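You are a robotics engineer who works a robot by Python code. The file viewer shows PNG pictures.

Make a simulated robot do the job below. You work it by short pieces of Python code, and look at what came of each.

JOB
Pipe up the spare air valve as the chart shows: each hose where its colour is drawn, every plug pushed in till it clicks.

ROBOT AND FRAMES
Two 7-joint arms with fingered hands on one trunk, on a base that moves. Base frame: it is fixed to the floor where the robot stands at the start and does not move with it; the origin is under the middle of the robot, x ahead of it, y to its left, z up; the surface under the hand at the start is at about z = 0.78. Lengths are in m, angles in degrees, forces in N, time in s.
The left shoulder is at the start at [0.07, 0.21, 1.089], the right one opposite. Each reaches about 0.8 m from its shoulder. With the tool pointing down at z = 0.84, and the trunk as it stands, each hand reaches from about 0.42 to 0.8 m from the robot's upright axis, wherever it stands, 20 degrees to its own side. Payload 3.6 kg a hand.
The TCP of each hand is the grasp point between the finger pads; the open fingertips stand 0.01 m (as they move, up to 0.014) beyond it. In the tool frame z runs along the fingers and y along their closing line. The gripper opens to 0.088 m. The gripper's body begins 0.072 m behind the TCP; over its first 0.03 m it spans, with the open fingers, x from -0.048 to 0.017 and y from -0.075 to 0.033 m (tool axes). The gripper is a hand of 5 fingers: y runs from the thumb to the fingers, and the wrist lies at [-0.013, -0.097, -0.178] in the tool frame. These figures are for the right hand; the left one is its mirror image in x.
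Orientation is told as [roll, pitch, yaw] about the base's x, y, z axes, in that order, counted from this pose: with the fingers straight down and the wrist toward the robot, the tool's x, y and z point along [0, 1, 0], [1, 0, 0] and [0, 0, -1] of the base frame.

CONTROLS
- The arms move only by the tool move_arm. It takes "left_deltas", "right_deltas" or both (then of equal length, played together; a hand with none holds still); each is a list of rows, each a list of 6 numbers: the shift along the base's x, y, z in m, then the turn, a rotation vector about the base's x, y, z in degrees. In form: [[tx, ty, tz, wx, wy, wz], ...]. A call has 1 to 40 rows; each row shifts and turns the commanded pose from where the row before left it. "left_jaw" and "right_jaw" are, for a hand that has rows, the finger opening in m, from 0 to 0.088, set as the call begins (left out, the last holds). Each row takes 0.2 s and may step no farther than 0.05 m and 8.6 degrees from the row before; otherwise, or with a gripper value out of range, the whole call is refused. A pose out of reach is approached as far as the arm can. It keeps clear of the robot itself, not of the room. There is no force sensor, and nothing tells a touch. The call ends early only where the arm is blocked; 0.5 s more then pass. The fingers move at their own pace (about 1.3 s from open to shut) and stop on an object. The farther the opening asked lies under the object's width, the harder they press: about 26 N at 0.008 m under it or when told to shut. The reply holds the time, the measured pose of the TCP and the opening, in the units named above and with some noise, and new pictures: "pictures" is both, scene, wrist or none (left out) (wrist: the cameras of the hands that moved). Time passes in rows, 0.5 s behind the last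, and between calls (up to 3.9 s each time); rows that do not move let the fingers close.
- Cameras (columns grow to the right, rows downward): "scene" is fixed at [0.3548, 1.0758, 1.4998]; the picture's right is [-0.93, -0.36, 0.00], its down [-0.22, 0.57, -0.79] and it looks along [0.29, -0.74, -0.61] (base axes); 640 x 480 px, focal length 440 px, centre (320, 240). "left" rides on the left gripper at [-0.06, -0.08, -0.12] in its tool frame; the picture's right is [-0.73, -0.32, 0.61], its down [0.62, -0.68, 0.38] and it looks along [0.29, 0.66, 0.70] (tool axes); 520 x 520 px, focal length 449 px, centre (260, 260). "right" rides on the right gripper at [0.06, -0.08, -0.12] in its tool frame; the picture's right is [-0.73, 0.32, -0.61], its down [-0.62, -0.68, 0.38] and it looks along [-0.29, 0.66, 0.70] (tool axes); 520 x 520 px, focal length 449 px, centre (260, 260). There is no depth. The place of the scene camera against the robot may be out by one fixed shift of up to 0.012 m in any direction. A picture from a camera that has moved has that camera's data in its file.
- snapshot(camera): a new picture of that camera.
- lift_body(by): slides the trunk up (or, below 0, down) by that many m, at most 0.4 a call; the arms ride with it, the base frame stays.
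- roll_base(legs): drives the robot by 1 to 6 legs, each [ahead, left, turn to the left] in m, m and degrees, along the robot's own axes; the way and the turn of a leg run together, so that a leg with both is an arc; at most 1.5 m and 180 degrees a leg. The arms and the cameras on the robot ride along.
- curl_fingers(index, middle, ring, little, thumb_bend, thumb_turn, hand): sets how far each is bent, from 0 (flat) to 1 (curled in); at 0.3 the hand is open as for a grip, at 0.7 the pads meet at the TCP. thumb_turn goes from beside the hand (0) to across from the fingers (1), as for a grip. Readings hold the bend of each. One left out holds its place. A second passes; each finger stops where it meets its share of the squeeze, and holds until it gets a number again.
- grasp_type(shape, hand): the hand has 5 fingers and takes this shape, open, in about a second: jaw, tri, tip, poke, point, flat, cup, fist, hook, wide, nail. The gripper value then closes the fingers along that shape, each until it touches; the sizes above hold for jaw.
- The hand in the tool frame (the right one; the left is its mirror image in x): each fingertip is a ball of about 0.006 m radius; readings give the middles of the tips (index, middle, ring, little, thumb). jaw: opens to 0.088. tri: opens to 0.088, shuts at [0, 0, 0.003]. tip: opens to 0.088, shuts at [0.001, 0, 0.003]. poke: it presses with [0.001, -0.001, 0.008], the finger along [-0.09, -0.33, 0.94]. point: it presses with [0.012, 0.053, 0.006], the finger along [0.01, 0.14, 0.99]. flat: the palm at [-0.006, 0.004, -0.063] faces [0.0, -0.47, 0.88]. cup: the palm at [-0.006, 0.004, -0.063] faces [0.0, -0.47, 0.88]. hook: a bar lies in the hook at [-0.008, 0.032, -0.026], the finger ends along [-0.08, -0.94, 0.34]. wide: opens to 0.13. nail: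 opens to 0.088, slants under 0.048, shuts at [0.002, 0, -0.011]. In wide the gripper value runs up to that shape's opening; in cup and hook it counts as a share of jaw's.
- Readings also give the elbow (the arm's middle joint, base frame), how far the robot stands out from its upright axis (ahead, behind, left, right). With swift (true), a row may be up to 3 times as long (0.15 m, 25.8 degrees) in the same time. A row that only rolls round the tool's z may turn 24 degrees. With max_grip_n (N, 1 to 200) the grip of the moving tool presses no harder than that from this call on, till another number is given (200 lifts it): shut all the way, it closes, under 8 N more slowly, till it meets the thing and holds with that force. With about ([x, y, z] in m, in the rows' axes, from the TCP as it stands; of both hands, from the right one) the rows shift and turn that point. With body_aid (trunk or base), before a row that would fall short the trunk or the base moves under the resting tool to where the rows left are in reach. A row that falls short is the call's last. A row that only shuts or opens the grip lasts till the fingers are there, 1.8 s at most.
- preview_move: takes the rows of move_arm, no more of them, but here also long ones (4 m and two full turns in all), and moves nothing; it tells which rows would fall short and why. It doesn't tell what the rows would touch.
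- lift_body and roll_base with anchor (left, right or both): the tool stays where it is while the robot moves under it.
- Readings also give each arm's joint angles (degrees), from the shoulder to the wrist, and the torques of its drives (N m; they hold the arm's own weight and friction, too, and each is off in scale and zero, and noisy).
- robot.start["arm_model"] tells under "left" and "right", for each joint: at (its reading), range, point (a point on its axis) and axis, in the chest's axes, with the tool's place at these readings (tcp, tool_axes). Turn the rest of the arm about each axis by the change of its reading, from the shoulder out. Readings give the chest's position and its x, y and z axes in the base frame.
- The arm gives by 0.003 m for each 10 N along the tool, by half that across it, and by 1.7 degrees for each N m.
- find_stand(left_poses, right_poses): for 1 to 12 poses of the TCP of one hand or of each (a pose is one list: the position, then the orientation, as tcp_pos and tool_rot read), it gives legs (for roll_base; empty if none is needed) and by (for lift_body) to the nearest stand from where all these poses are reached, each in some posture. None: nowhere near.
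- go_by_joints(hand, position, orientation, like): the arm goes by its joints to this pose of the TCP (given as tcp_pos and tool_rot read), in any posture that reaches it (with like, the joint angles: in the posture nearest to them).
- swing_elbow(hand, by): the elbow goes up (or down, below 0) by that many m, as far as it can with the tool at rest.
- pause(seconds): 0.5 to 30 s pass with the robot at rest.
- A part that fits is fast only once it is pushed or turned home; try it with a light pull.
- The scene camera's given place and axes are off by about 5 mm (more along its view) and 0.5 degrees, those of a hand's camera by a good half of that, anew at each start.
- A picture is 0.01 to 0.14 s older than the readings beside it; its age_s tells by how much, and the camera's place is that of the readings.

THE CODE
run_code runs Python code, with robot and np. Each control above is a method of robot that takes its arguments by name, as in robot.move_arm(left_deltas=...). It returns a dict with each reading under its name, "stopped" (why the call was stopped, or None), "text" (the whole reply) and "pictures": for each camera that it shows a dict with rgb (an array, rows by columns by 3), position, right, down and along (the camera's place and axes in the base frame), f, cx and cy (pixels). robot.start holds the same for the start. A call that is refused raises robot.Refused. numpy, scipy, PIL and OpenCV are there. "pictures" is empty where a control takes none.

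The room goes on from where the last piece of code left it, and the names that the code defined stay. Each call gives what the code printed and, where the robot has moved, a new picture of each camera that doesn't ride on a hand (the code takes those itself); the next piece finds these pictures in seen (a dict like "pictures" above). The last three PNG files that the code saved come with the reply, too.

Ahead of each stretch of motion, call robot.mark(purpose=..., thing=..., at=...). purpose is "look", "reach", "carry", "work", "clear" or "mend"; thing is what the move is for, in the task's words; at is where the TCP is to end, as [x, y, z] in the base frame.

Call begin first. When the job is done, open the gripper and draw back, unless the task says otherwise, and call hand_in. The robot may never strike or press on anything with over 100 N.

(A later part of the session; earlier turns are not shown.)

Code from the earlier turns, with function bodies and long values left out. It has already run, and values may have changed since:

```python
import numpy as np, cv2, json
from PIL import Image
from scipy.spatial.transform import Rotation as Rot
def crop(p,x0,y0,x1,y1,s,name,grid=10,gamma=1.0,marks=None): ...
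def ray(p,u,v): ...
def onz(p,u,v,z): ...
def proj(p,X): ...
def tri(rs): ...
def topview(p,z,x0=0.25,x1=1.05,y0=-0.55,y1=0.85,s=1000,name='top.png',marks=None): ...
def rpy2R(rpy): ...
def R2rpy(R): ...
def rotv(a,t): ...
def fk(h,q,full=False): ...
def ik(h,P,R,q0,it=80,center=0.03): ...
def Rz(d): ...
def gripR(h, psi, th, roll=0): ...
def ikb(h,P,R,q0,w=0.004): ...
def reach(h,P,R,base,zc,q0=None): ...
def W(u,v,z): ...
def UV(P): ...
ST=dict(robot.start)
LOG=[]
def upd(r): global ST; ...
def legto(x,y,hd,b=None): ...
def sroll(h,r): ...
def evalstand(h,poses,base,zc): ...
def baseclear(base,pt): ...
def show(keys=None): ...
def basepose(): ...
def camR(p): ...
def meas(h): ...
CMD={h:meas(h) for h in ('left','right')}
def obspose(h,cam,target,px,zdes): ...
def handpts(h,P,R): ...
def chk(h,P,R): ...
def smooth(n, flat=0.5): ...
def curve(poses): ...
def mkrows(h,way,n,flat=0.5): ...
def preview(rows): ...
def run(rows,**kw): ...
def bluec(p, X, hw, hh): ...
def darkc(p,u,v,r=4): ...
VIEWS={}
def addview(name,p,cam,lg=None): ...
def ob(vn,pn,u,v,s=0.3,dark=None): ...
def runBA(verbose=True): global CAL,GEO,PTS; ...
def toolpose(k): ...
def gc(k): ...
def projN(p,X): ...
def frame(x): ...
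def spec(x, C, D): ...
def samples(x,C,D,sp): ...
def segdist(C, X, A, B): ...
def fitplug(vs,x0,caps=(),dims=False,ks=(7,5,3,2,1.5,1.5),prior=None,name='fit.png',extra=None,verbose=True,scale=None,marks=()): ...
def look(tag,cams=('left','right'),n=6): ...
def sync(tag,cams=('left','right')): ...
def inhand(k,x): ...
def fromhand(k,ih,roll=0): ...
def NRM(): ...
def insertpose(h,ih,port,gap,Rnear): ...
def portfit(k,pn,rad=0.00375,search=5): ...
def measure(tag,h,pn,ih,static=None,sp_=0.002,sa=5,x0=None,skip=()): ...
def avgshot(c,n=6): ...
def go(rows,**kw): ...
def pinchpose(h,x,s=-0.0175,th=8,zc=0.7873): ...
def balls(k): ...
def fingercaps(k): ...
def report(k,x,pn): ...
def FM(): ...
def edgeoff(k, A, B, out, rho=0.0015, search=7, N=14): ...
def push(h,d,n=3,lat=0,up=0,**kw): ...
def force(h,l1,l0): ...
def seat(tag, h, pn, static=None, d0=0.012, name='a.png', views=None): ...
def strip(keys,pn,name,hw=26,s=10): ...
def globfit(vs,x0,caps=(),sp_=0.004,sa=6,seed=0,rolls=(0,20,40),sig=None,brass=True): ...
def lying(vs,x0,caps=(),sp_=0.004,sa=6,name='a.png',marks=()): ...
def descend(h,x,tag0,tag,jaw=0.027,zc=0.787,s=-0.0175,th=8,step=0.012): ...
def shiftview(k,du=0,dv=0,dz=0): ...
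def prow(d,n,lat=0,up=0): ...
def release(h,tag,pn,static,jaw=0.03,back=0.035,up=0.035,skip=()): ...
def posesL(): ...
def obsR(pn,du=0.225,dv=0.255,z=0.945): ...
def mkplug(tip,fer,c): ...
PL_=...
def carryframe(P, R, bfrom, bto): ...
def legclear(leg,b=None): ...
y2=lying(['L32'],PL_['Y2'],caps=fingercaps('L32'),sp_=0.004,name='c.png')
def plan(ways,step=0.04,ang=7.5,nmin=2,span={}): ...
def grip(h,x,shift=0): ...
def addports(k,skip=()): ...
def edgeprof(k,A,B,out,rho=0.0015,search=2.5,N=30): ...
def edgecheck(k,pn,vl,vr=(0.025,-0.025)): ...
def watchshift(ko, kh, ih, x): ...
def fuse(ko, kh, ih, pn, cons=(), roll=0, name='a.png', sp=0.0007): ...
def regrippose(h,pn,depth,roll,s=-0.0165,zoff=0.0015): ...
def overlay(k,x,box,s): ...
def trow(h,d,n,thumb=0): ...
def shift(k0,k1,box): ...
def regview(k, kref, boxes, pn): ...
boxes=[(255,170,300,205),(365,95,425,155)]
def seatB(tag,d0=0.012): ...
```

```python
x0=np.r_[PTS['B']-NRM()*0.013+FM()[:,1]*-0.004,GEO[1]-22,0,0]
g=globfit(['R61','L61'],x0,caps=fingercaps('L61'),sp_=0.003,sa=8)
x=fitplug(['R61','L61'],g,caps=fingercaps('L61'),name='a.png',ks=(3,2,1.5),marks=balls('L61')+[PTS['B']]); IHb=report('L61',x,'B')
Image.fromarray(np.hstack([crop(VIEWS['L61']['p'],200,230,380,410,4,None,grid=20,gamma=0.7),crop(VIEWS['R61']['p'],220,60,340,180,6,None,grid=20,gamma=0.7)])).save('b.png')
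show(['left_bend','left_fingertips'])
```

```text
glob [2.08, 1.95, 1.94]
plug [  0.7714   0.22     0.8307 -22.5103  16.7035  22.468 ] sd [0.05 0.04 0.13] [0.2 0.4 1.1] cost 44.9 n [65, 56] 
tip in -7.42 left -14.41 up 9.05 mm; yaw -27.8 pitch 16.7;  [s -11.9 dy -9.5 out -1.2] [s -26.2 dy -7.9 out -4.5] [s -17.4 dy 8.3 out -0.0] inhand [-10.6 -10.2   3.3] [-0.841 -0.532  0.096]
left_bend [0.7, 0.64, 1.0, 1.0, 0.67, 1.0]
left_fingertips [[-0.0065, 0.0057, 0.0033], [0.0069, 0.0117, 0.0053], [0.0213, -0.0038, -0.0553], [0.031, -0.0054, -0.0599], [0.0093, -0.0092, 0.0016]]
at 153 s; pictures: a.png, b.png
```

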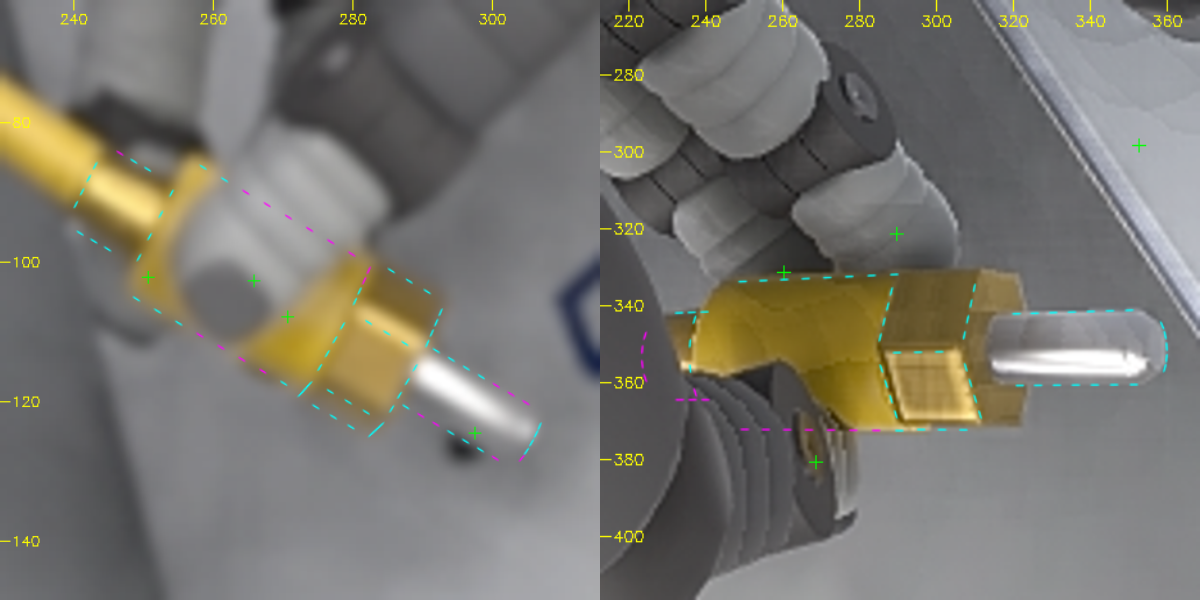

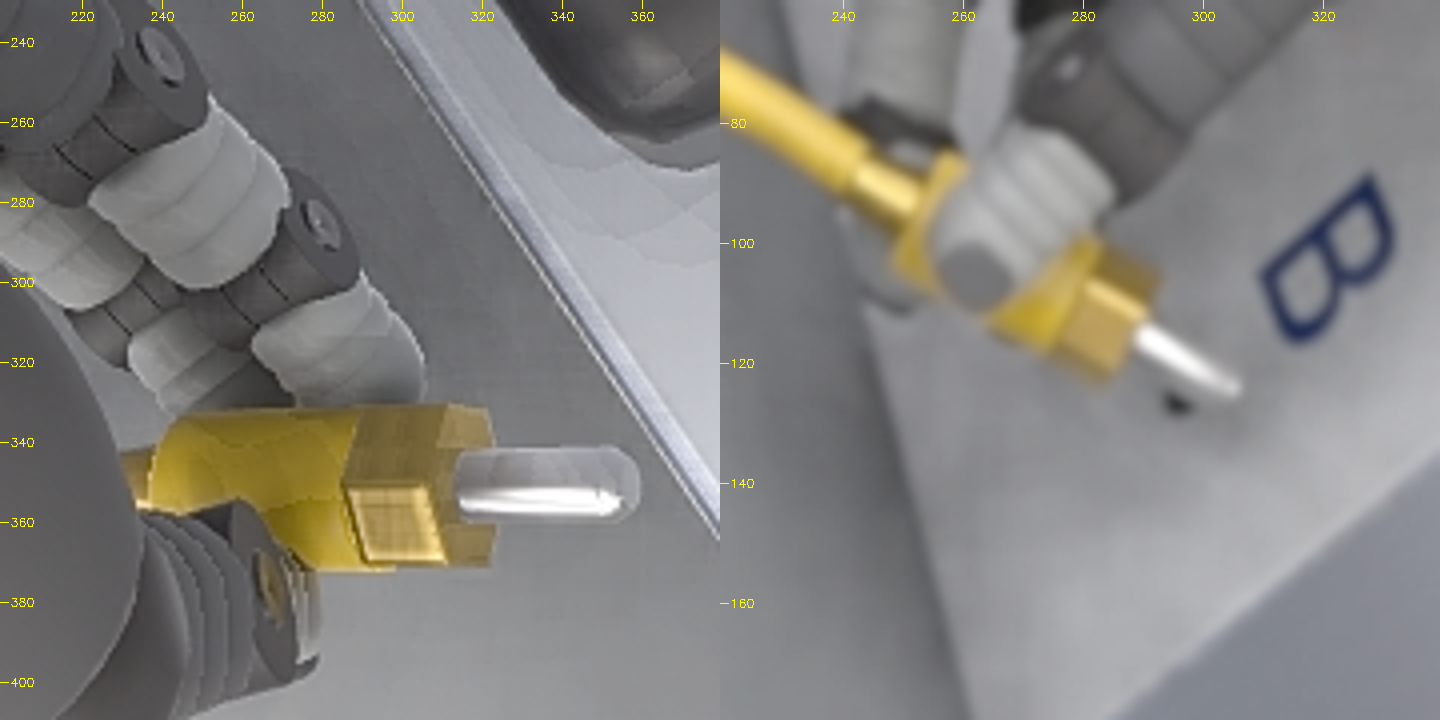

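```python
robot.mark(purpose='mend',thing='yellow plug: straighten it in the fingers',at=[float(v) for v in CMD['left'][0]])
r=run({'left':[[0.]*6]},left_jaw=0.007); show(['left_bend','left_fingertips'])
look('62'); regview('R62','R52',boxes,'B')
tp=np.array(ST['left_fingertips']); ya=np.degrees(np.arctan2(tp[1,1]-tp[0,1],tp[1,0]-tp[0,0])); print('finger line',ya)
x0=fromhand('L62',(np.array([0.001,0,0.003])+Rot.from_euler('z',ya,degrees=True).apply([-0.018,0,0.002]),Rot.from_euler('z',ya,degrees=True).apply([-0.99,0,0.14])))
g=globfit(['R62','L62'],x0,caps=fingercaps('L62'),sp_=0.003,sa=8)
x=fitplug(['R62','L62'],g,caps=fingercaps('L62'),name='a.png',ks=(3,2,1.5),marks=balls('L62')+[PTS['B']]); IHb=report('L62',x,'B')
```

```text
left t 154.6 tcp [0.7592 0.2281 0.8256] err mm [ 0.1 -0.8 -1.3] deg [-0.19 -0.1   0.13] q [64.4, 57.5, -94.0, 72.6, 72.7, -60.4, 133.3] gap 0.01
left_bend [0.7, 0.61, 1.0, 1.0, 0.64, 1.0]
left_fingertips [[-0.0061, 0.0079, 0.0029], [0.0075, 0.0141, 0.005], [0.0213, -0.0038, -0.0553], [0.031, -0.0054, -0.0599], [0.0122, -0.0115, -0.0009]]
finger line 24.507405230129706
glob [2.06, 1.96, 1.92]
plug [  0.7717   0.2222   0.8309 -16.1262  14.945   21.4363] sd [0.06 0.05 0.13] [0.2 0.4 1.1] cost 55.9 n [68, 59] 
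tip in -6.19 left -10.91 up 8.91 mm; yaw -21.4 pitch 14.9;  [s -12.1 dy -11.3 out -2.6] [s -26.9 dy -11.1 out -5.9] [s -20.4 dy 11.7 out 0.5] inhand [-11.7  -8.7   1.3] [-0.896 -0.436  0.082]
at 155 s; pictures: scene, a.png
```

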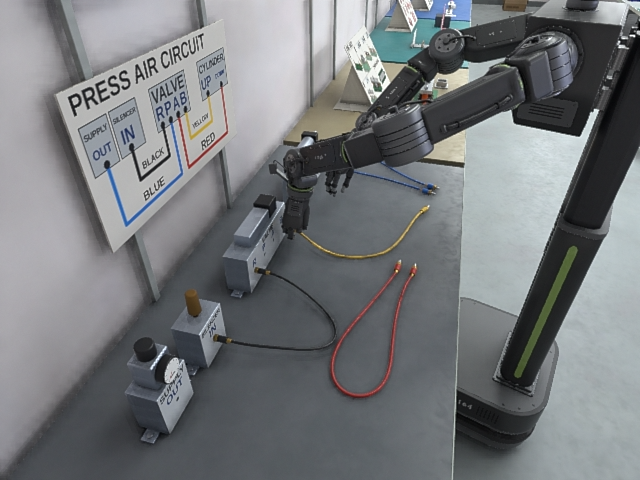

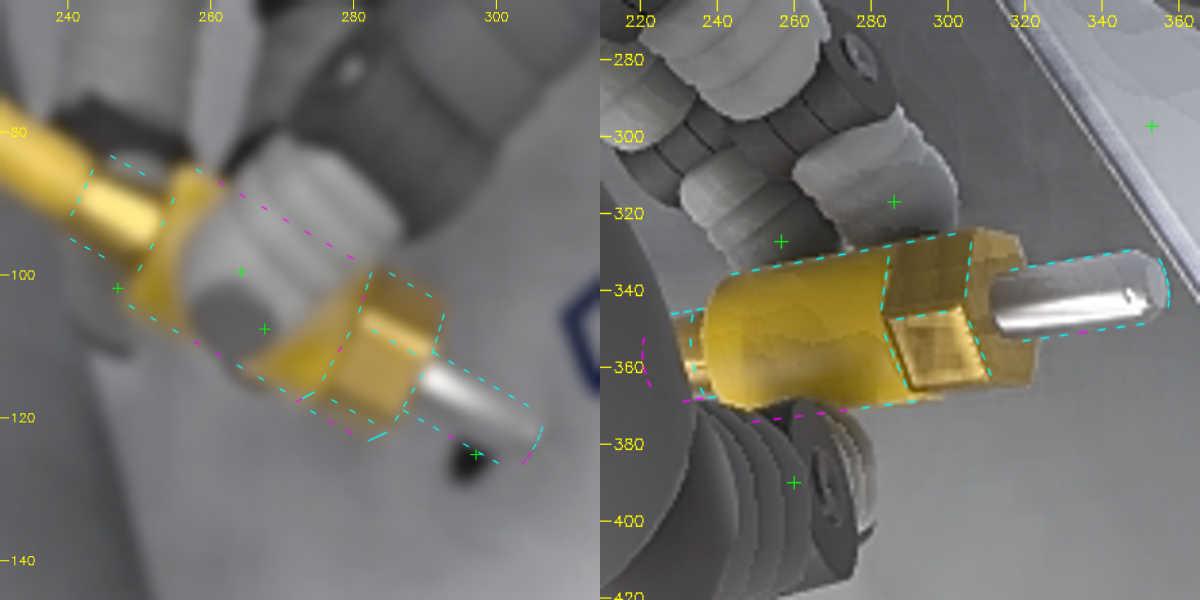

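```python
sync('62',('left',))
for roll in(-20,-30):
  for gap in(0.004,-0.011):
    P,R=insertpose('left',IHb,'B',gap,gripR('left',GEO[1],8,roll))
    print(roll,gap,chk('left',P,R))
    for nm,p in dict(cam=[-0.06,-0.08,-0.12],thumbbase=[0.0,-0.057,-0.06],thumbk=[0.0,-0.04,-0.035],b1=[-0.017,-0.075,-0.072],b2=[-0.017,-0.075,-0.102],wrist=[0.013,-0.097,-0.178],idx=[-0.006,0.008,0.003]).items():
        print('   ',nm,(FM().T@(P+R@np.array(p)-PTS['B'])*1e3).round(0))
Image.fromarray(crop(VIEWS['R62']['p'],200,0,460,160,4,None,gamma=0.7)).save('b.png')
s=avgshot('scene',4); crop(s,260,130,370,250,7,'c.png',gamma=0.7);
```

```text
-20 0.004 (array([  78.,   40., -122.,   52.,   99.,  -71.,  144.]), np.float64(0.0), 10, array([0.56, 0.19, 1.19]))
    cam [ 46.  -4. 134.]
    thumbbase [-12. -28.  73.]
    thumbk [-18. -21.  45.]
    b1 [ 10. -33.  89.]
    b2 [  7. -24. 118.]
    wrist [-16. -33. 199.]
    idx [-30.  11.  -6.]
-20 -0.011 (array([  76.,   37., -121.,   44.,  101.,  -72.,  140.]), np.float64(0.0), 9, array([0.57, 0.17, 1.18]))
    cam [ 61.  -4. 134.]
    thumbbase [  3. -28.  73.]
    thumbk [ -3. -21.  45.]
    b1 [ 25. -33.  89.]
    b2 [ 22. -24. 118.]
    wrist [ -1. -33. 199.]
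    idx [-15.  11.  -6.]
-30 0.004 (array([  75.,   45., -114.,   51.,  103.,  -69.,  136.]), np.float64(0.0), 12, array([0.55, 0.21, 1.18]))
    cam [ 46.  20. 133.]
    thumbbase [-12. -15.  77.]
    thumbk [-18. -13.  48.]
    b1 [ 10. -17.  94.]
    b2 [  7.  -3. 120.]
    wrist [-16.   2. 201.]
    idx [-30.  10.  -8.]
-30 -0.011 (array([  73.,   41., -114.,   42.,  105.,  -71.,  131.]), np.float64(0.0), 10, array([0.56, 0.19, 1.17]))
    cam [ 61.  20. 133.]
    thumbbase [  3. -15.  77.]
    thumbk [ -3. -13.  48.]
    b1 [ 25. -17.  94.]
    b2 [ 22.  -3. 120.]
    wrist [ -1.   2. 201.]
    idx [-15.  10.  -8.]
at 155 s; pictures: b.png, c.png
```

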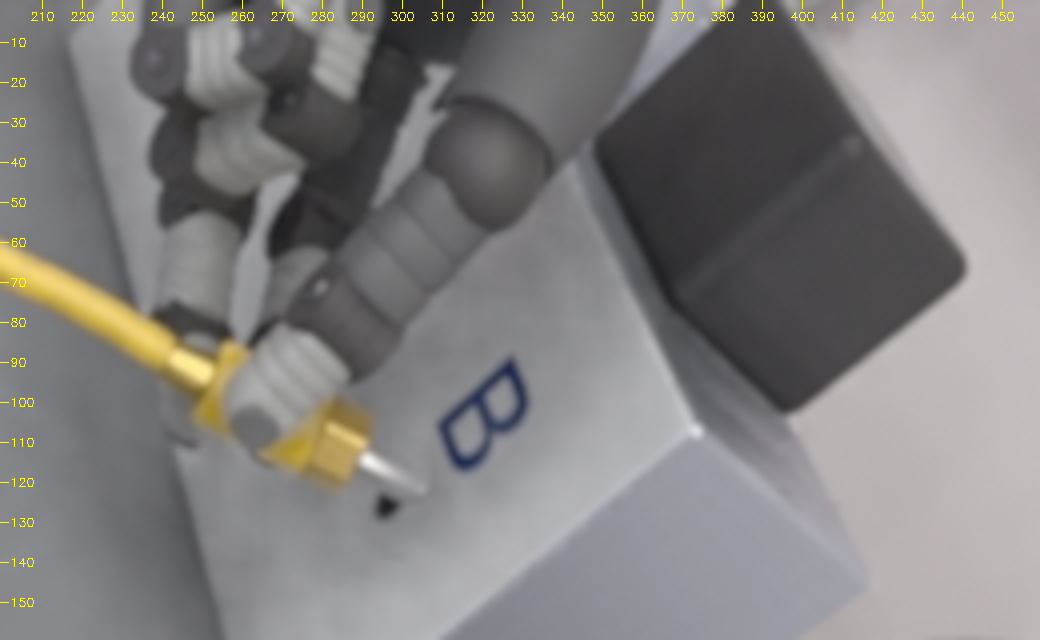

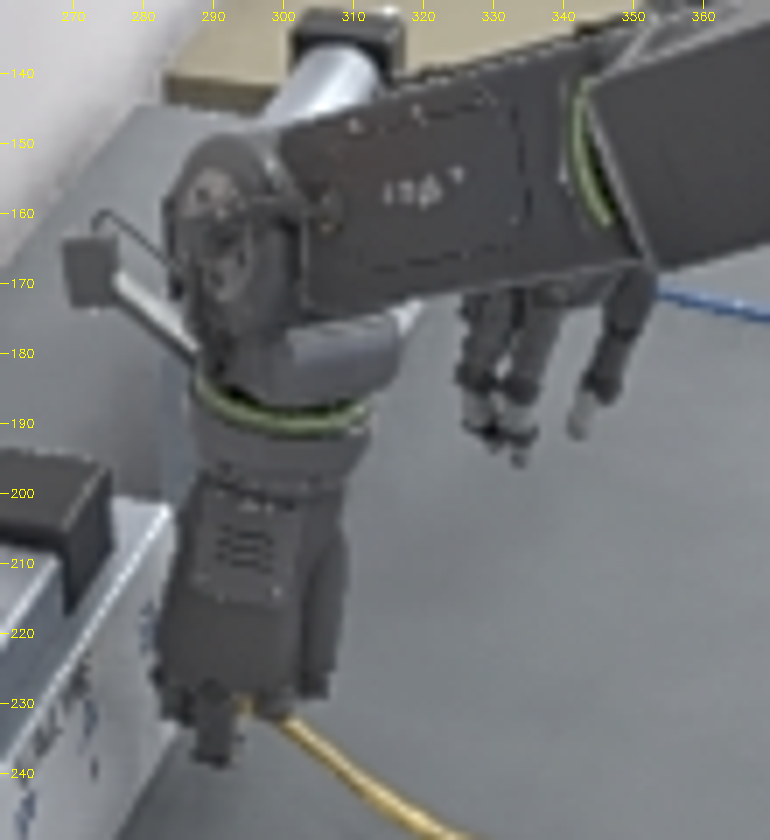

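```python
last={}
for i,l in enumerate(LOG):
    for h in('right','left'):
        if h+'_fingertips' not in l: continue
        tp=(np.array(l[h+'_fingertips'])[[0,1,4]]*1e3).round(1)
        if h in last and np.abs(tp-last[h]).max()>0.9 and i>=12:
            print(i,l['time_s'],h[0],l[h+'_shape'],'z',l[h+'_tcp_pos'][2],'gap',l[h+'_finger_gap'],tp.tolist(),[l[h+'_bend'][k] for k in(0,1,4,5)])
        last[h]=tp
print(LOG[-1]['text'][:1500])
```

```text
12 32.4 r tip z 0.842 gap 0.0501 [[0.8, 31.4, 4.1], [-7.9, -3.6, -39.5], [-0.3, -31.8, 3.0]] [0.47, 0.93, 0.48, 1.0]
13 33.3 r tri z 0.8417 gap 0.078 [[7.4, 48.8, 3.1], [-8.8, 44.8, 3.1], [0.1, -49.2, 1.0]] [0.32, 0.35, 0.34, 0.98]
14 46.7 r tri z 0.7907 gap 0.0286 [[7.3, 20.1, 3.5], [-6.9, 20.3, 2.6], [0.0, -21.1, 1.9]] [0.57, 0.58, 0.57, 1.0]
15 48.6 r tri z 0.7907 gap 0.0106 [[7.6, 9.6, 2.8], [-6.1, 10.0, 3.3], [0.1, -11.3, 2.0]] [0.67, 0.67, 0.64, 1.0]
16 51.0 r tri z 0.8272 gap 0.0094 [[5.9, 9.5, 2.7], [-7.5, 9.0, 3.2], [0.1, -10.8, 2.0]] [0.68, 0.68, 0.64, 1.0]
17 53.1 r tri z 0.8291 gap 0.0091 [[6.4, 8.3, 2.2], [-7.5, 9.0, 3.2], [-0.3, -10.9, 1.6]] [0.68, 0.67, 0.64, 1.0]
20 56.5 r tri z 0.8286 gap 0.0082 [[6.4, 8.3, 2.2], [-7.5, 9.0, 3.2], [-3.6, -10.7, 2.0]] [0.69, 0.67, 0.64, 1.0]
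22 58.2 r tri z 0.8294 gap 0.0092 [[5.3, 9.1, 3.2], [-7.5, 9.0, 3.2], [-3.4, -11.0, 2.2]] [0.69, 0.67, 0.64, 1.0]
23 59.3 r tri z 0.8288 gap 0.009 [[5.1, 8.3, 2.2], [-8.6, 7.4, 2.1], [1.8, -10.8, 2.0]] [0.7, 0.69, 0.64, 1.0]
24 62.4 r tri z 0.8589 gap 0.0317 [[8.4, 21.8, 3.5], [-8.5, 21.5, 2.6], [1.5, -21.8, 2.0]] [0.57, 0.57, 0.55, 1.0]
26 69.2 r tri z 0.7917 gap 0.0272 [[6.6, 18.2, 3.4], [-6.8, 18.7, 2.9], [0.3, -20.1, 1.9]] [0.58, 0.58, 0.58, 1.0]
27 70.7 r tri z 0.7913 gap 0.012 [[5.4, 10.9, 2.6], [-8.0, 10.7, 3.0], [0.6, -10.1, 1.5]] [0.66, 0.66, 0.65, 1.0]
28 77.4 r tri z 0.8262 gap 0.0111 [[6.9, 9.9, 2.8], [-6.7, 10.6, 3.1], [0.7, -10.8, 2.0]] [0.67, 0.66, 0.65, 1.0]
30 80.4 r tri z 0.8287 gap 0.0122 [[6.5, 9.4, 3.1], [-7.8, 9.3, 2.4], [-0.3, -10.9, 1.8]] [0.68, 0.67, 0.65, 1.0]
31 82.1 r tri z 0.8282 gap 0.0115 [[6.5, 9.4, 3.1], [-7.2, 11.2, 1.6], [-2.4, -10.3, 1.7]] [0.67, 0.67, 0.65, 1.0]
32 83.3 r tri z 0.8286 gap 0.0109 [[7.1, 10.2, 3.4], [-7.2, 11.2, 1.6], [0.5, -9.8, 1.9]] [0.67, 0.67, 0.65, 1.0]
33 86.1 r tri z 0.8531 gap 0.031 [[7.0, 20.2, 2.8], [-7.3, 19.6, 3.1], [-0.5, -21.9, 1.9]] [0.57, 0.57, 0.56, 1.0]
35 95.3 l tri z 0.9297 gap 0.0863 [[-8.0, 48.0, 1.6], [6.9, 49.6, 2.4], [0.0, -50.1, 0.8]] [0.31, 0.3, 0.3, 0.97]
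38 102.5 l tri z 0.7915 gap 0.0265 [[-6.1, 20.9, 3.9], [7.0, 18.8, 3.3], [0.1, -20.1, 2.9]] [0.57, 0.59, 0.58, 1.0]
39 103.9 l tri z 0.7917 gap 0.008 [[-7.2, 9.4, 3.7], [6.8, 11.5, 3.4], [0.7, -10.9, 1.7]] [0.66, 0.66, 0.66, 1.0]
40 112.2 l tri z 0.8263 gap 0.0033 [[-7.5, 7.0, 3.5], [7.9, 10.7, 3.3], [2.6, -11.6, 2.6]] [0.67, 0.65, 0.67, 1.0]
43 116.1 l tri z 0.8304 gap 0.0027 [[-7.5, 7.0, 3.5], [6.9, 11.0, 4.0], [2.8, -9.9, 2.1]] [0.67, 0.64, 0.67, 1.0]
44 118.1 l tri z 0.8327 gap 0.0014 [[-7.5, 1.9, 3.3], [7.9, 11.5, 4.1], [7.6, -4.4, -0.4]] [0.71, 0.65, 0.69, 1.0]
45 120.4 l tri z 0.831 gap 0.0308 [[-7.8, 20.8, 4.0], [7.5, 21.3, 3.4], [-2.1, -24.7, 3.6]] [0.56, 0.56, 0.55, 0.99]
46 121.8 l tri z 0.8267 gap 0.0287 [[-7.8, 20.8, 4.0], [7.5, 21.3, 3.4], [-0.3, -22.2, 3.1]] [0.56, 0.56, 0.57, 1.0]
47 123.3 l tri z 0.8269 gap 0.0099 [[-7.0, 10.3, 3.6], [8.6, 10.2, 3.4], [-0.7, -10.9, 3.2]] [0.67, 0.66, 0.65, 1.0]
48 124.9 l tri z 0.8251 gap 0.0114 [[-7.0, 10.3, 3.6], [8.6, 10.2, 3.4], [3.9, -11.0, 2.2]] [0.67, 0.67, 0.64, 1.0]
49 127.4 l tri z 0.827 gap 0.0205 [[-6.9, 17.0, 4.5], [7.2, 16.7, 2.8], [0.7, -17.6, 3.3]] [0.6, 0.6, 0.61, 1.0]
51 129.6 l tri z 0.8253 gap 0.0062 [[-7.3, 10.0, 2.9], [8.3, 10.1, 2.9], [1.4, -10.7, 2.8]] [0.67, 0.66, 0.67, 1.0]
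52 131.0 l tri z 0.8262 gap 0.0062 [[-7.3, 10.0, 2.9], [9.2, 10.6, 3.0], [6.4, -9.5, 1.9]] [0.67, 0.66, 0.67, 1.0]
53 132.0 l tri z 0.8256 gap 0.0062 [[-7.3, 10.0, 2.9], [9.2, 10.6, 3.0], [7.3, -8.7, 0.7]] [0.66, 0.65, 0.67, 1.0]
54 132.9 l tri z 0.8282 gap 0.0072 [[-7.1, 11.9, 4.0], [9.2, 12.1, 3.5], [6.2, -8.5, 0.7]] [0.64, 0.65, 0.67, 1.0]
56 135.3 l tri z 0.8268 gap 0.0056 [[-8.8, 11.4, 3.7], [3.5, 10.5, 3.3], [1.2, -9.2, 2.3]] [0.64, 0.64, 0.67, 1.0]
57 138.3 l tri z 0.8562 gap 0.0308 [[-8.7, 20.6, 4.7], [6.9, 21.6, 2.9], [0.3, -22.4, 2.6]] [0.56, 0.56, 0.55, 1.0]
58 139.9 l tri z 0.8273 gap 0.0261 [[-6.5, 17.7, 4.2], [6.4, 17.8, 3.0], [0.2, -18.5, 1.6]] [0.59, 0.59, 0.58, 1.0]
59 141.6 l tri z 0.8272 gap 0.009 [[-6.7, 10.2, 3.1], [8.3, 9.9, 3.5], [-0.9, -11.1, 1.5]] [0.67, 0.67, 0.64, 1.0]
60 143.1 l tri z 0.8279 gap 0.009 [[-6.7, 10.2, 3.1], [8.3, 9.9, 3.5], [3.6, -10.9, 0.5]] [0.66, 0.67, 0.64, 1.0]
61 144.4 l tri z 0.8281 gap 0.0089 [[-8.3, 9.8, 3.4], [7.0, 10.0, 3.3], [-0.3, -11.2, 1.3]] [0.66, 0.67, 0.64, 1.0]
62 145.3 l tri z 0.8274 gap 0.0091 [[-7.1, 9.7, 3.1], [8.7, 10.2, 3.1], [-0.3, -10.4, 1.3]] [0.66, 0.67, 0.64, 1.0]
63 146.9 l tri z 0.827 gap 0.0157 [[-8.3, 14.3, 4.4], [7.1, 15.2, 3.7], [0.5, -15.8, 3.4]] [0.61, 0.62, 0.63, 1.0]
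64 148.3 l tri z 0.8266 gap 0.0053 [[-9.1, 10.1, 3.7], [8.0, 8.9, 3.8], [-1.7, -10.0, 1.2]] [0.65, 0.67, 0.66, 1.0]
65 149.5 l tri z 0.8275 gap 0.0044 [[-6.4, 9.9, 4.3], [10.6, 10.0, 4.3], [2.4, -9.6, 1.8]] [0.65, 0.66, 0.66, 1.0]
66 150.5 l tri z 0.8273 gap 0.0038 [[-5.0, 9.4, 4.5], [8.6, 9.8, 4.2], [5.0, -9.5, 1.9]] [0.65, 0.66, 0.66, 1.0]
67 152.1 l tri z 0.8282 gap 0.0031 [[-6.7, 9.9, 3.9], [6.5, 10.4, 4.7], [1.5, -10.3, 2.2]] [0.64, 0.66, 0.67, 1.0]
68 153.2 l tri z 0.8275 gap 0.0032 [[-6.5, 5.7, 3.3], [6.9, 11.7, 5.3], [9.3, -9.2, 1.6]] [0.7, 0.64, 0.67, 1.0]
69 154.6 l tri z 0.8256 gap 0.01 [[-6.1, 7.9, 2.9], [7.5, 14.1, 5.0], [12.2, -11.5, -0.9]] [0.7, 0.61, 0.64, 1.0]
time_s: 154.6
left_tcp_pos: [0.7592, 0.2281, 0.8256]
left_tool_rot: [-8.1, 30.2, 95.4]
left_finger_gap: 0.01
left_shape: tri
left_bend: [0.7, 0.61, 1.0, 1.0, 0.64, 1.0]
left_fingertips: [[-0.0061, 0.0079, 0.0029], [0.0075, 0.0141, 0.005], [0.0213, -0.0038, -0.0553], [0.031, -0.0054, -0.0599], [0.0122, -0.0115, -0.0009]]
left_joint angles: [64.4, 57.5, -94.0, 72.6, 72.7, -60.4, 133.3]
left_joint torques: [12.2, 3.93, 4.59, 0.15, -0.2, -0.02, -0.04]
left_elbow: [0.478, 0.3199, 1.1734]
right_tcp_pos: [0.7016, 0.0285, 0.8409]
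right_tool_rot: [-2.2, -11.5, 64.6]
right_finger_gap: 0.031
right_shape: tri
right_bend: [0.57, 0.57, 0.95, 0.96, 0.56, 1.0]
right_fingertips: [[0.007, 0.0202, 0.0028], [-0.0073, 0.0196, 0.0031], [-0.0214, -0.0063, -0.0458], [-0.0306, -0.0073, -0.0521], [-0.0005, -0.0219, 0.0019]]
right_joint angles: [79.2, -15.2, -137.4, 51.2, 14.1, 7.8, 88.5]
right_joint torques: [13.49, -0.98, 2.88, -3.06, -0.04, 0.02, 0.02]
right_elbow: [0.4834, -0.2552, 1.1785]
left joints allow a turn about the tool's z of: [150.0, -40.0]
trunk travel left (down, up): [-0.789, 0.151]
robot x, y, heading: [0.161, -0.0804, -10.7]
stands out: [0.593, 0.267, 0.519, 0.273]
chest position: [0.165, -0.079, 1.2553]
chest axes: [[0.9824, -0.1866, -0.0032], [0.1866, 0.9824, -0.002], [0.0035, 0.0014, 1.0]]
at 155 s; pictures: none, as the robot has not moved
```

```python
def alignR(R,ih,a):
    b=R@ih[1]; ax=np.cross(b,a); return Rot.from_rotvec(ax/np.linalg.norm(ax)*np.arcsin(np.linalg.norm(ax))).as_matrix()@R
R0=gripR('left',GEO[1]+8,8,7); b=R0@IHb[1]; a=np.r_[b[:2]/np.linalg.norm(b[:2]),-0.05]; a/=np.linalg.norm(a)
Rl=alignR(R0,IHb,a); O=PTS['B']-0.075*NRM()+0.005*FM()[:,1]; O[2]=0.79
Pl=O-Rl@IHb[0]; tp=np.array(ST['left_fingertips'])[[0,1,4]]
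bz=(Pl+tp@Rl.T)[:,2]; Pl[2]+=0.7888-bz.min()
print('heading',np.degrees(np.arctan2(a[1],a[0])),'balls',(Pl+tp@Rl.T)[:,2],'nut z',(Pl+Rl@IHb[0])[2],'rear z',(Pl+Rl@(IHb[0]-0.028*IHb[1]))[2])
print(chk('left',Pl,Rl)); print(handpts('left',Pl,Rl)); print(handpts('right',*CMD['right']))
P,R=CMD['left']; Rm=Rot.from_rotvec(Rot.from_matrix(Rl@R.T).as_rotvec()*0.8).as_matrix()@R
rows=plan({'left':[(Pl+[0,0,0.02],Rm),(Pl,Rl)]},step=0.018); print(len(rows['left']))
print(robot.preview_move(left_deltas=rows['left'])['text'])
```

```text
heading -12.680651592622047 balls [0.7914 0.7888 0.7906] nut z 0.7912423989613068 rear z 0.7926406522357358
(array([  75.,   36., -129.,   70.,   69.,  -81.,  164.]), np.float64(0.0), 0, array([0.56, 0.17, 1.17]))
{'tcp': [0.721, 0.164, 0.793], 'thumb': [0.727, 0.115, 0.785], 'index': [0.72, 0.213, 0.798], 'little': [0.678, 0.205, 0.811], 'knuck': [0.722, 0.192, 0.848], 'wrist': [0.705, 0.041, 0.953], 'cam': [0.78, 0.074, 0.906]}
{'tcp': [0.702, -0.04, 0.841], 'thumb': [0.676, -0.081, 0.83], 'index': [0.723, 0.004, 0.849], 'little': [0.755, -0.021, 0.867], 'knuck': [0.704, -0.013, 0.896], 'wrist': [0.639, -0.155, 0.996], 'cam': [0.594, -0.094, 0.94]}
8
every row is in reach
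left fingertips at the last pose, as now bent (base frame): [[0.706, 0.242, 0.792], [0.692, 0.246, 0.79], [0.679, 0.216, 0.845], [0.669, 0.213, 0.849], [0.693, 0.22, 0.791]]
at 155 s; pictures: scene
```

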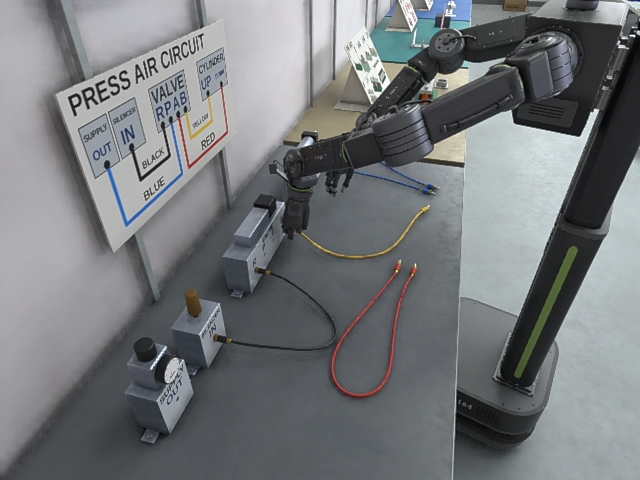

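```python
def laypose(du,dv,dyaw,roll):
    R0=gripR('left',GEO[1]+dyaw,8,roll); b=R0@IHb[1]; a=np.r_[b[:2]/np.linalg.norm(b[:2]),-0.05]; a/=np.linalg.norm(a)
    Rl=alignR(R0,IHb,a); O=PTS['B']-du*NRM()+dv*FM()[:,1]; O[2]=0.79
    Pl=O-Rl@IHb[0]; bz=(Pl+tp@Rl.T)[:,2]; Pl[2]+=0.7888-bz.min()
    return Pl,Rl,np.r_[O,np.degrees(np.arctan2(a[1],a[0])),1,0]
def pinchpose(h,x,s=-0.0175,th=8,zc=0.7873,roll=2.5):
    a,b,c=frame([*x[:4],0]); G=np.array(x[:3])+a*s; G[2]=zc
    R=gripR(h,x[3],th,roll if h=='left' else -roll); return G-R@np.array([0,-0.001,0.003]),R
for du in(0.075,0.11):
  for dv in(0.005,0.04):
    for dyaw in(-10,0,10,20):
        Pl,Rl,xl=laypose(du,dv,dyaw,2)
        print(du,dv,dyaw,round(xl[3]),chk('left',Pl,Rl)[:3],chk('left',*pinchpose('left',xl))[:3])
```

```text
0.075 0.005 -10 -31 (array([  75.,   44., -126.,   80.,   55.,  -75.,  155.]), np.float64(0.0), 6) (array([ 51.,  59., -94.,  92.,  23., -70., 135.]), np.float64(0.0), 11)
0.075 0.005 0 -21 (array([  77.,   40., -130.,   75.,   66.,  -76.,  159.]), np.float64(0.0), 5) (array([  62.,   55., -108.,   90.,   32.,  -74.,  146.]), np.float64(0.0), 7)
0.075 0.005 10 -11 (array([  78.,   36., -133.,   69.,   76.,  -76.,  163.]), np.float64(0.0), 5) (array([  69.,   50., -118.,   87.,   42.,  -76.,  155.]), np.float64(0.0), 5)
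0.075 0.005 20 -1 (array([  78.,   33., -136.,   63.,   87.,  -77.,  165.]), np.float64(0.0), 4) (array([  73.,   45., -124.,   83.,   53.,  -76.,  162.]), np.float64(0.0), 5)
0.075 0.04 -10 -31 (array([  72.,   50., -121.,   80.,   51.,  -75.,  151.]), np.float64(0.0), 6) (array([ 42.,  63., -83.,  91.,  21., -67., 130.]), np.float64(0.0), 14)
0.075 0.04 0 -21 (array([  75.,   46., -127.,   75.,   61.,  -75.,  156.]), np.float64(0.0), 6) (array([ 55.,  60., -99.,  89.,  29., -72., 141.]), np.float64(0.0), 9)
0.075 0.04 10 -11 (array([  77.,   42., -130.,   70.,   72.,  -76.,  160.]), np.float64(0.0), 5) (array([  64.,   56., -111.,   87.,   39.,  -74.,  151.]), np.float64(0.0), 7)
0.075 0.04 20 -1 (array([  77.,   38., -133.,   64.,   83.,  -76.,  162.]), np.float64(0.0), 5) (array([  70.,   51., -119.,   83.,   49.,  -75.,  158.]), np.float64(0.0), 6)
0.11 0.005 -10 -31 (array([  76.,   47., -129.,   89.,   53.,  -77.,  161.]), np.float64(0.0), 4) (array([ 48.,  62., -95., 100.,  20., -73., 139.]), np.float64(0.0), 8)
0.11 0.005 0 -21 (array([  78.,   43., -132.,   85.,   63.,  -77.,  166.]), np.float64(0.0), 4) (array([  61.,   58., -110.,   98.,   29.,  -77.,  151.]), np.float64(0.0), 4)
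0.11 0.005 10 -11 (array([  80.,   40., -135.,   80.,   73.,  -77.,  170.]), np.float64(0.0), 2) (array([  69.,   53., -120.,   95.,   40.,  -78.,  161.]), np.float64(0.0), 3)
0.11 0.005 20 -1 (array([  76.,   40., -129.,   74.,   78.,  -81.,  172.]), np.float64(0.0), 0) (array([  74.,   48., -126.,   91.,   51.,  -78.,  168.]), np.float64(0.0), 3)
0.11 0.04 -10 -31 (array([  73.,   53., -124.,   89.,   48.,  -77.,  157.]), np.float64(0.0), 4) (array([ 37.,  66., -81.,  99.,  17., -70., 134.]), np.float64(0.0), 11)
0.11 0.04 0 -21 (array([  76.,   49., -129.,   85.,   59.,  -77.,  163.]), np.float64(0.0), 4) (array([  53.,   63., -100.,   97.,   26.,  -74.,  146.]), np.float64(0.0), 7)
0.11 0.04 10 -11 (array([  78.,   45., -132.,   80.,   69.,  -77.,  167.]), np.float64(0.0), 4) (array([  64.,   59., -113.,   95.,   36.,  -77.,  156.]), np.float64(0.0), 4)
0.11 0.04 20 -1 (array([  79.,   42., -135.,   75.,   79.,  -77.,  170.]), np.float64(0.0), 2) (array([  70.,   54., -121.,   91.,   46.,  -78.,  164.]), np.float64(0.0), 3)
at 155 s; pictures: none, as the robot has not moved
```

```python
Pl,Rl,xl=laypose(0.075,0.035,0,2)
robot.mark(purpose='mend',thing='yellow plug: lay it on the bench to grip it straight',at=[float(v) for v in Pl])
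P,R=CMD['left']; Rm=Rot.from_rotvec(Rot.from_matrix(Rl@R.T).as_rotvec()*0.85).as_matrix()@R
r=go(plan({'left':[(Pl+[0.008,0,0.018],Rm),(Pl,Rl)]},step=0.018)); show(['left_fingertips'])
r=run({'left':[[0,0,0.0015,0,0,0],[0,0,0.0015,0,0,0]]},left_jaw=0.03); show(['left_fingertips'])
look('63',('left',)); x=lying(['L63'],xl,caps=fingercaps('L63'),marks=balls('L63')); report('L63',x,'B'); print('ball z',[round(b[2],4) for b in balls('L63')])
Image.fromarray(VIEWS['L63']['p']['rgb']).save('b.png')
```

```text
left t 156.7 tcp [0.6988 0.2636 0.7956] err mm [-0.6 -1.7  2.3] deg [-0.17  0.13 -0.2 ] q [70.5, 48.0, -116.8, 76.8, 56.4, -80.0, 154.4] gap 0.0083
left_fingertips [[-0.0077, 0.008, 0.0032], [0.0066, 0.0115, 0.0038], [0.0209, -0.005, -0.0524], [0.0304, -0.0058, -0.0582], [0.0063, -0.0103, 0.0022]]
left t 157.7 tcp [0.6989 0.2651 0.797 ] err mm [-0.5 -0.2  0.7] deg [-0.17  0.13 -0.2 ] q [72.7, 47.8, -119.9, 77.3, 58.0, -79.1, 154.9] gap 0.0259
left_fingertips [[-0.0072, 0.0199, 0.0029], [0.0069, 0.0209, 0.0037], [0.0213, -0.0064, -0.0499], [0.0305, -0.0053, -0.0559], [0.0028, -0.0203, 0.0015]]
glob [0.65, 0.63, 0.62]
plug [  0.7138   0.2627   0.789  -19.5054   0.1353  31.4754] sd [0.12 0.16 0.2 ] [0.3 0.5 2. ] cost 26.0 n [49] 
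tip in -60.00 left 33.87 up -36.60 mm; yaw -24.8 pitch 0.1;  [s -16.2 dy -17.4 out 5.9] [s -29.4 dy -13.0 out 4.7] [s -8.8 dy 19.8 out 7.5] inhand [-13.9  -4.2   9.3] [-0.911 -0.412  0.031]
ball z [np.float64(0.7965), np.float64(0.7949), np.float64(0.7946)]
at 158 s; pictures: scene, a.png, b.png
```

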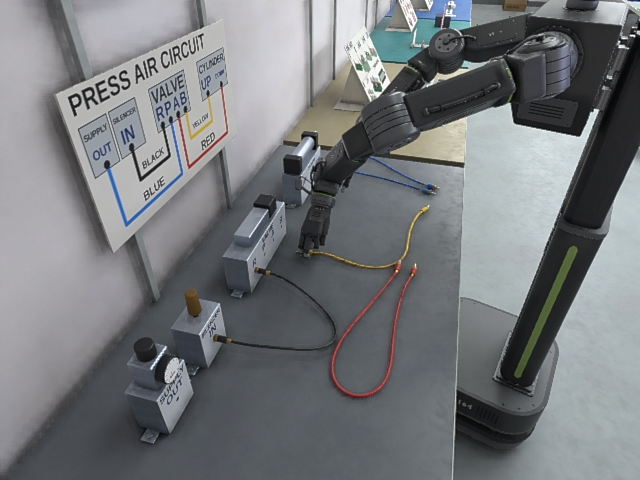

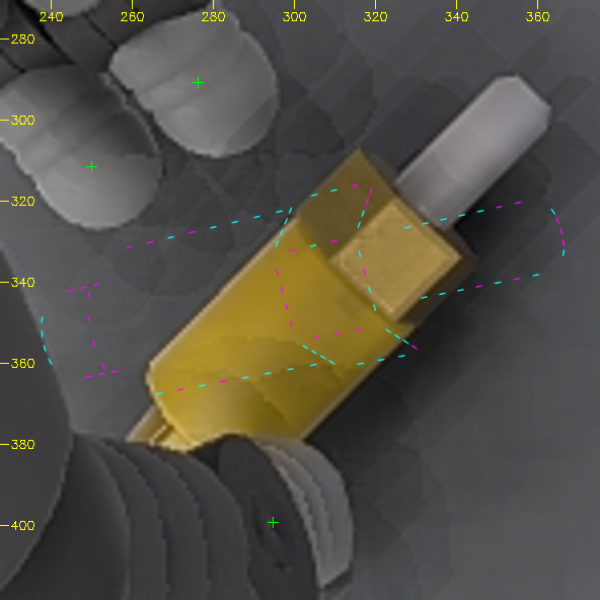

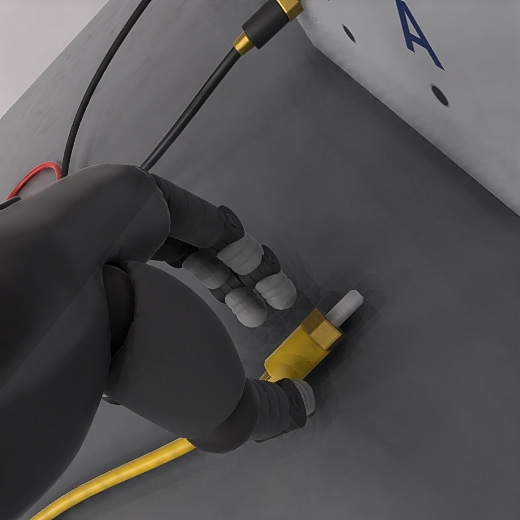

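```python
c=gc('L63'); x0=mkplug((357,294),(258,385),c); print(x0)
x=lying(['L63'],x0,caps=fingercaps('L63'),marks=balls('L63')); report('L63',x,'B'); show(['left_fingertips'])
addview('S3',avgshot('scene'),'scene')
crop(VIEWS['S3']['p'],290,180,450,300,7,'b.png',gamma=0.8,marks=projN(gc('S3'),np.array([y2[:3],PL_['R1'][:3],PL_['R2'][:3]])));
```

```text
[ 0.7152  0.2673  0.789  13.6728  1.      0.    ]
glob [1.21, 1.14, 1.12]
plug [ 0.7174  0.2671  0.7886 15.7753  0.8168 -8.2328] sd [0.16 0.3  0.45] [0.3 0.4 1. ] cost 19.3 n [71] 
tip in -54.91 left 46.26 up -36.80 mm; yaw 10.5 pitch 0.8;  [s -7.1 dy -21.4 out 6.9] [s -20.6 dy -25.0 out 5.2] [s -24.6 dy 15.4 out 7.1] inhand [-17.8  -0.2  10.2] [-0.98   0.189  0.064]
left_fingertips [[-0.0072, 0.0199, 0.0029], [0.0069, 0.0209, 0.0037], [0.0213, -0.0064, -0.0499], [0.0305, -0.0053, -0.0559], [0.0028, -0.0203, 0.0015]]
at 158 s; pictures: a.png, b.png
```

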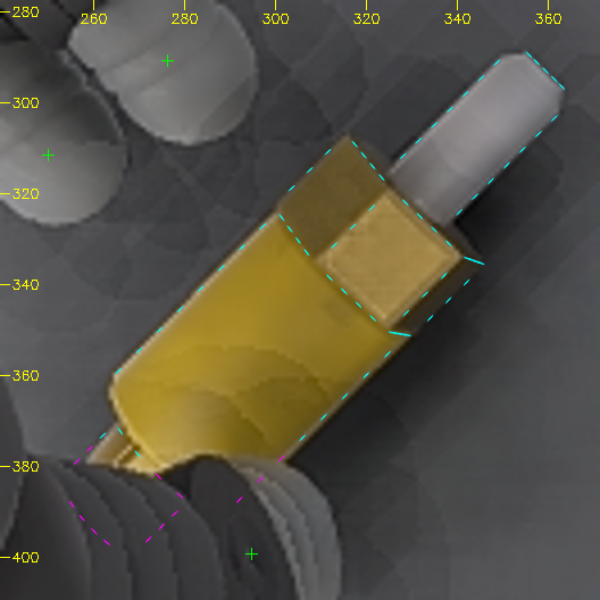

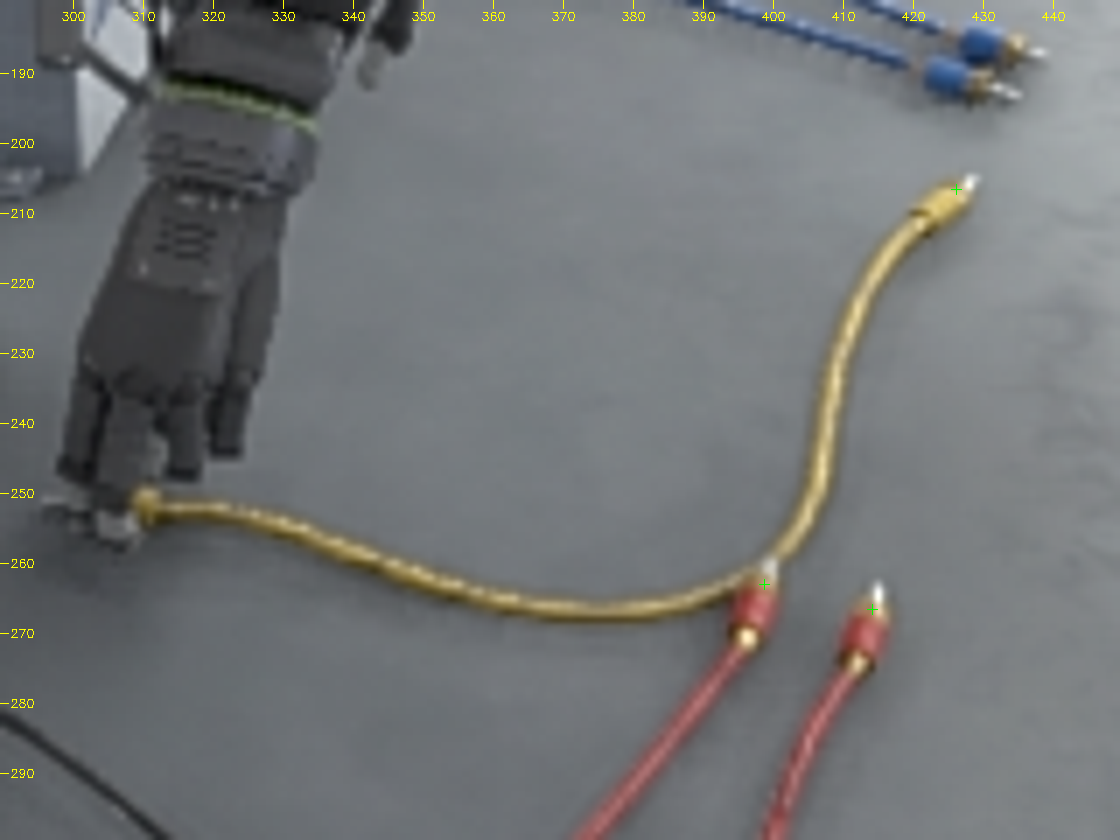

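```python
Pg,Rg=pinchpose('left',x,s=-0.0178,zc=0.7878); print(chk('left',Pg,Rg))
robot.mark(purpose='mend',thing='yellow plug: grip it straight',at=[float(v) for v in Pg])
x=descend('left',x,'63','64',jaw=0.03,zc=0.7878,s=-0.0178); show(['left_fingertips'])
```

```text
(array([  75.,   43., -128.,   73.,   67.,  -75.,  165.]), np.float64(0.0), 6, array([0.55, 0.21, 1.18]))
left t 158.8 tcp [0.6993 0.2625 0.7918] err mm [-0.4 -0.4  1. ] deg [0.38 0.11 0.02] q [72.0, 45.7, -119.8, 73.8, 62.5, -79.6, 164.0] gap 0.0309
glob [1.2, 1.15, 1.13]
plug [  0.7172   0.2668   0.7889  17.3575  -0.8074 -10.1487] sd [0.1  0.17 0.27] [0.5 0.7 1.1] cost 22.3 n [75] 
tip in -55.27 left -133.61 up -36.95 mm; yaw 12.0 pitch -0.8;  [s -9.6 dy -22.0 out 0.5] [s -24.7 dy -22.1 out -1.0] [s -20.0 dy 20.4 out 0.0] inhand [-18.2  -1.    5. ] [-0.988  0.026  0.154]
ball z [np.float64(0.7906), np.float64(0.7893), np.float64(0.7882)]
left_fingertips [[-0.0082, 0.0208, 0.003], [0.007, 0.0205, 0.0022], [0.0209, -0.0061, -0.0465], [0.0308, -0.0071, -0.0515], [0.001, -0.0219, 0.0019]]
at 159 s; pictures: scene, a.png
```

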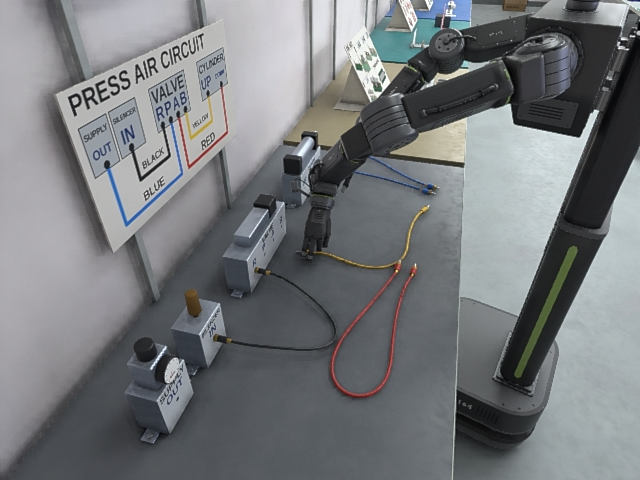

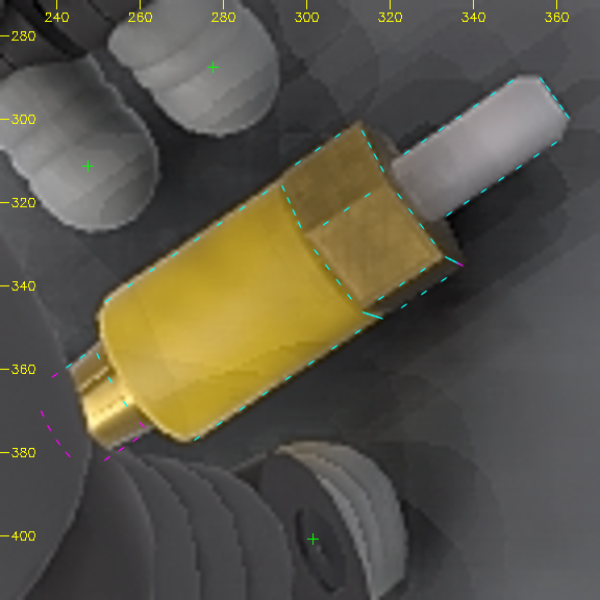

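```python
def grip(h,x,shift=0,n=15):
    a=frame(x)[0]*shift
    r=run({h:[[float(a[0]),float(a[1]),0,0,0,0]]},max_grip_n=n,**{h+'_jaw':0.0}); show([h+'_fingertips',h+'_bend'])
grip('left',x,0)
look('65',('left',)); x=fitplug(['L65'],x,caps=fingercaps('L65'),name='a.png',ks=(4,3,2,1.5),prior=[.02,.02,.0005,20,3,60],marks=balls('L65')); IH=report('L65',x,'B')
```

```text
left t 160.6 tcp [0.6993 0.2625 0.7917] err mm [-0.4 -0.4  0.9] deg [0.26 0.18 0.03] q [72.0, 45.7, -119.8, 73.8, 62.5, -79.6, 163.9] gap 0.0075
left_fingertips [[-0.0067, 0.0103, 0.0033], [0.0062, 0.0091, 0.0025], [0.0212, -0.0062, -0.0511], [0.0308, -0.006, -0.0557], [-0.0005, -0.0114, 0.0026]]
left_bend [0.67, 0.67, 0.99, 1.0, 0.66, 1.0]
plug [ 0.717   0.267   0.7887 18.3552 -0.557  -6.7537] sd [0.15 0.29 0.47] [0.5 0.7 1. ] cost 6.5 n [56] 
tip in -55.44 left 46.81 up -37.12 mm; yaw 13.0 pitch -0.6;  [s -11.0 dy -11.6 out 0.1] [s -23.9 dy -11.0 out -1.0] [s -18.2 dy 9.8 out -0.2] inhand [-18.   -0.8   5.1] [-0.988  0.044  0.149]
at 161 s; pictures: scene, a.png
```

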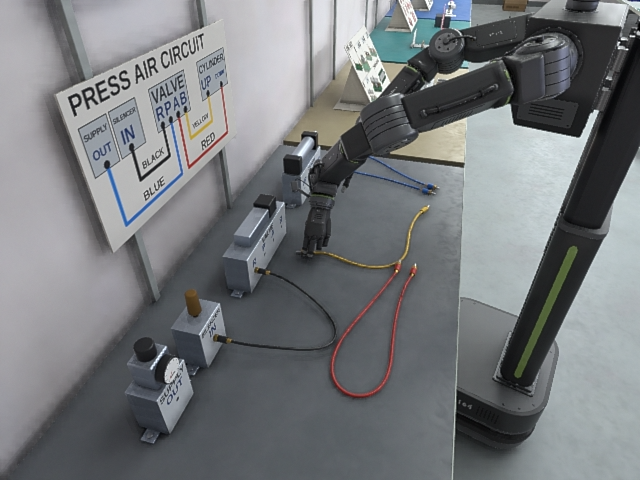

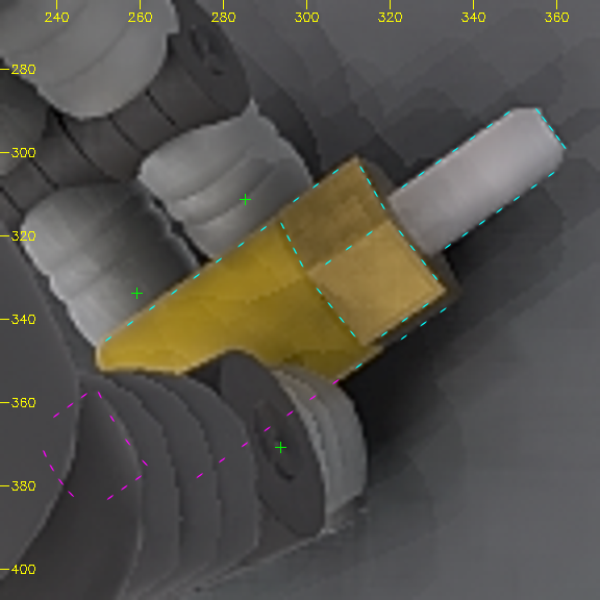

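```python
sync('65',('left',))
P1,R1=insertpose('left',IH,'B',0.012,gripR('left',GEO[1],8,-30)); P,R=CMD['left']
robot.mark(purpose='carry',thing='yellow plug to valve port B',at=[float(v) for v in P1])
Rm=Rot.from_rotvec(Rot.from_matrix(R1@R.T).as_rotvec()*0.3).as_matrix()@R
r=go(plan({'left':[(P+[0.005,-0.004,0.022],Rm),(P1,R1)]},step=0.02)); show(['left_fingertips'])
look('66'); print(regview('R66','R52',boxes,'B'))
def meas2(tag,h,pn,ih,sp_=0.002,sa=5,ports=True,skip=()):
    o='left' if h=='right' else 'right'; kh,ko=h[0].upper()+tag,o[0].upper()+tag
    if ports: addports(kh,skip); runBA(False)
    g=globfit([ko,kh],fromhand(kh,ih),caps=fingercaps(kh),sp_=sp_,sa=sa,rolls=(0,20,40))
    x=fitplug([ko,kh],g,caps=fingercaps(kh),name='a.png',ks=(3,2,1.5),marks=balls(kh)+[PTS[pn]])
    return x,report(kh,x,pn)
x,IH=meas2('66','left','B',IH,ports=False)
```

```text
left t 162.5 tcp [0.7469 0.2298 0.8263] err mm [ 1.6  1.5 -0.5] deg [-0.05  0.09  0.34] q [74.5, 59.6, -110.8, 78.2, 75.4, -53.2, 137.3] gap 0.007
left_fingertips [[-0.0069, 0.0088, 0.0035], [0.007, 0.0093, 0.0026], [0.0213, -0.0031, -0.0551], [0.0307, -0.0042, -0.0592], [-0.0005, -0.0114, 0.0026]]
[-0.275 -0.255]
glob [1.95, 1.84, 1.77]
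plug [ 0.7651  0.2291  0.825   4.2171  1.072  22.5123] sd [0.06 0.03 0.21] [0.2 0.5 1.1] cost 37.0 n [43, 53] 
tip in -10.75 left 1.21 up -0.37 mm; yaw -1.1 pitch 1.1;  [s -11.0 dy -10.1 out 0.2] [s -24.9 dy -10.8 out -0.9] [s -17.7 dy 10.0 out 0.1] inhand [-17.9  -1.1   5.3] [-0.99   0.013  0.143]
at 163 s; pictures: scene, a.png
```

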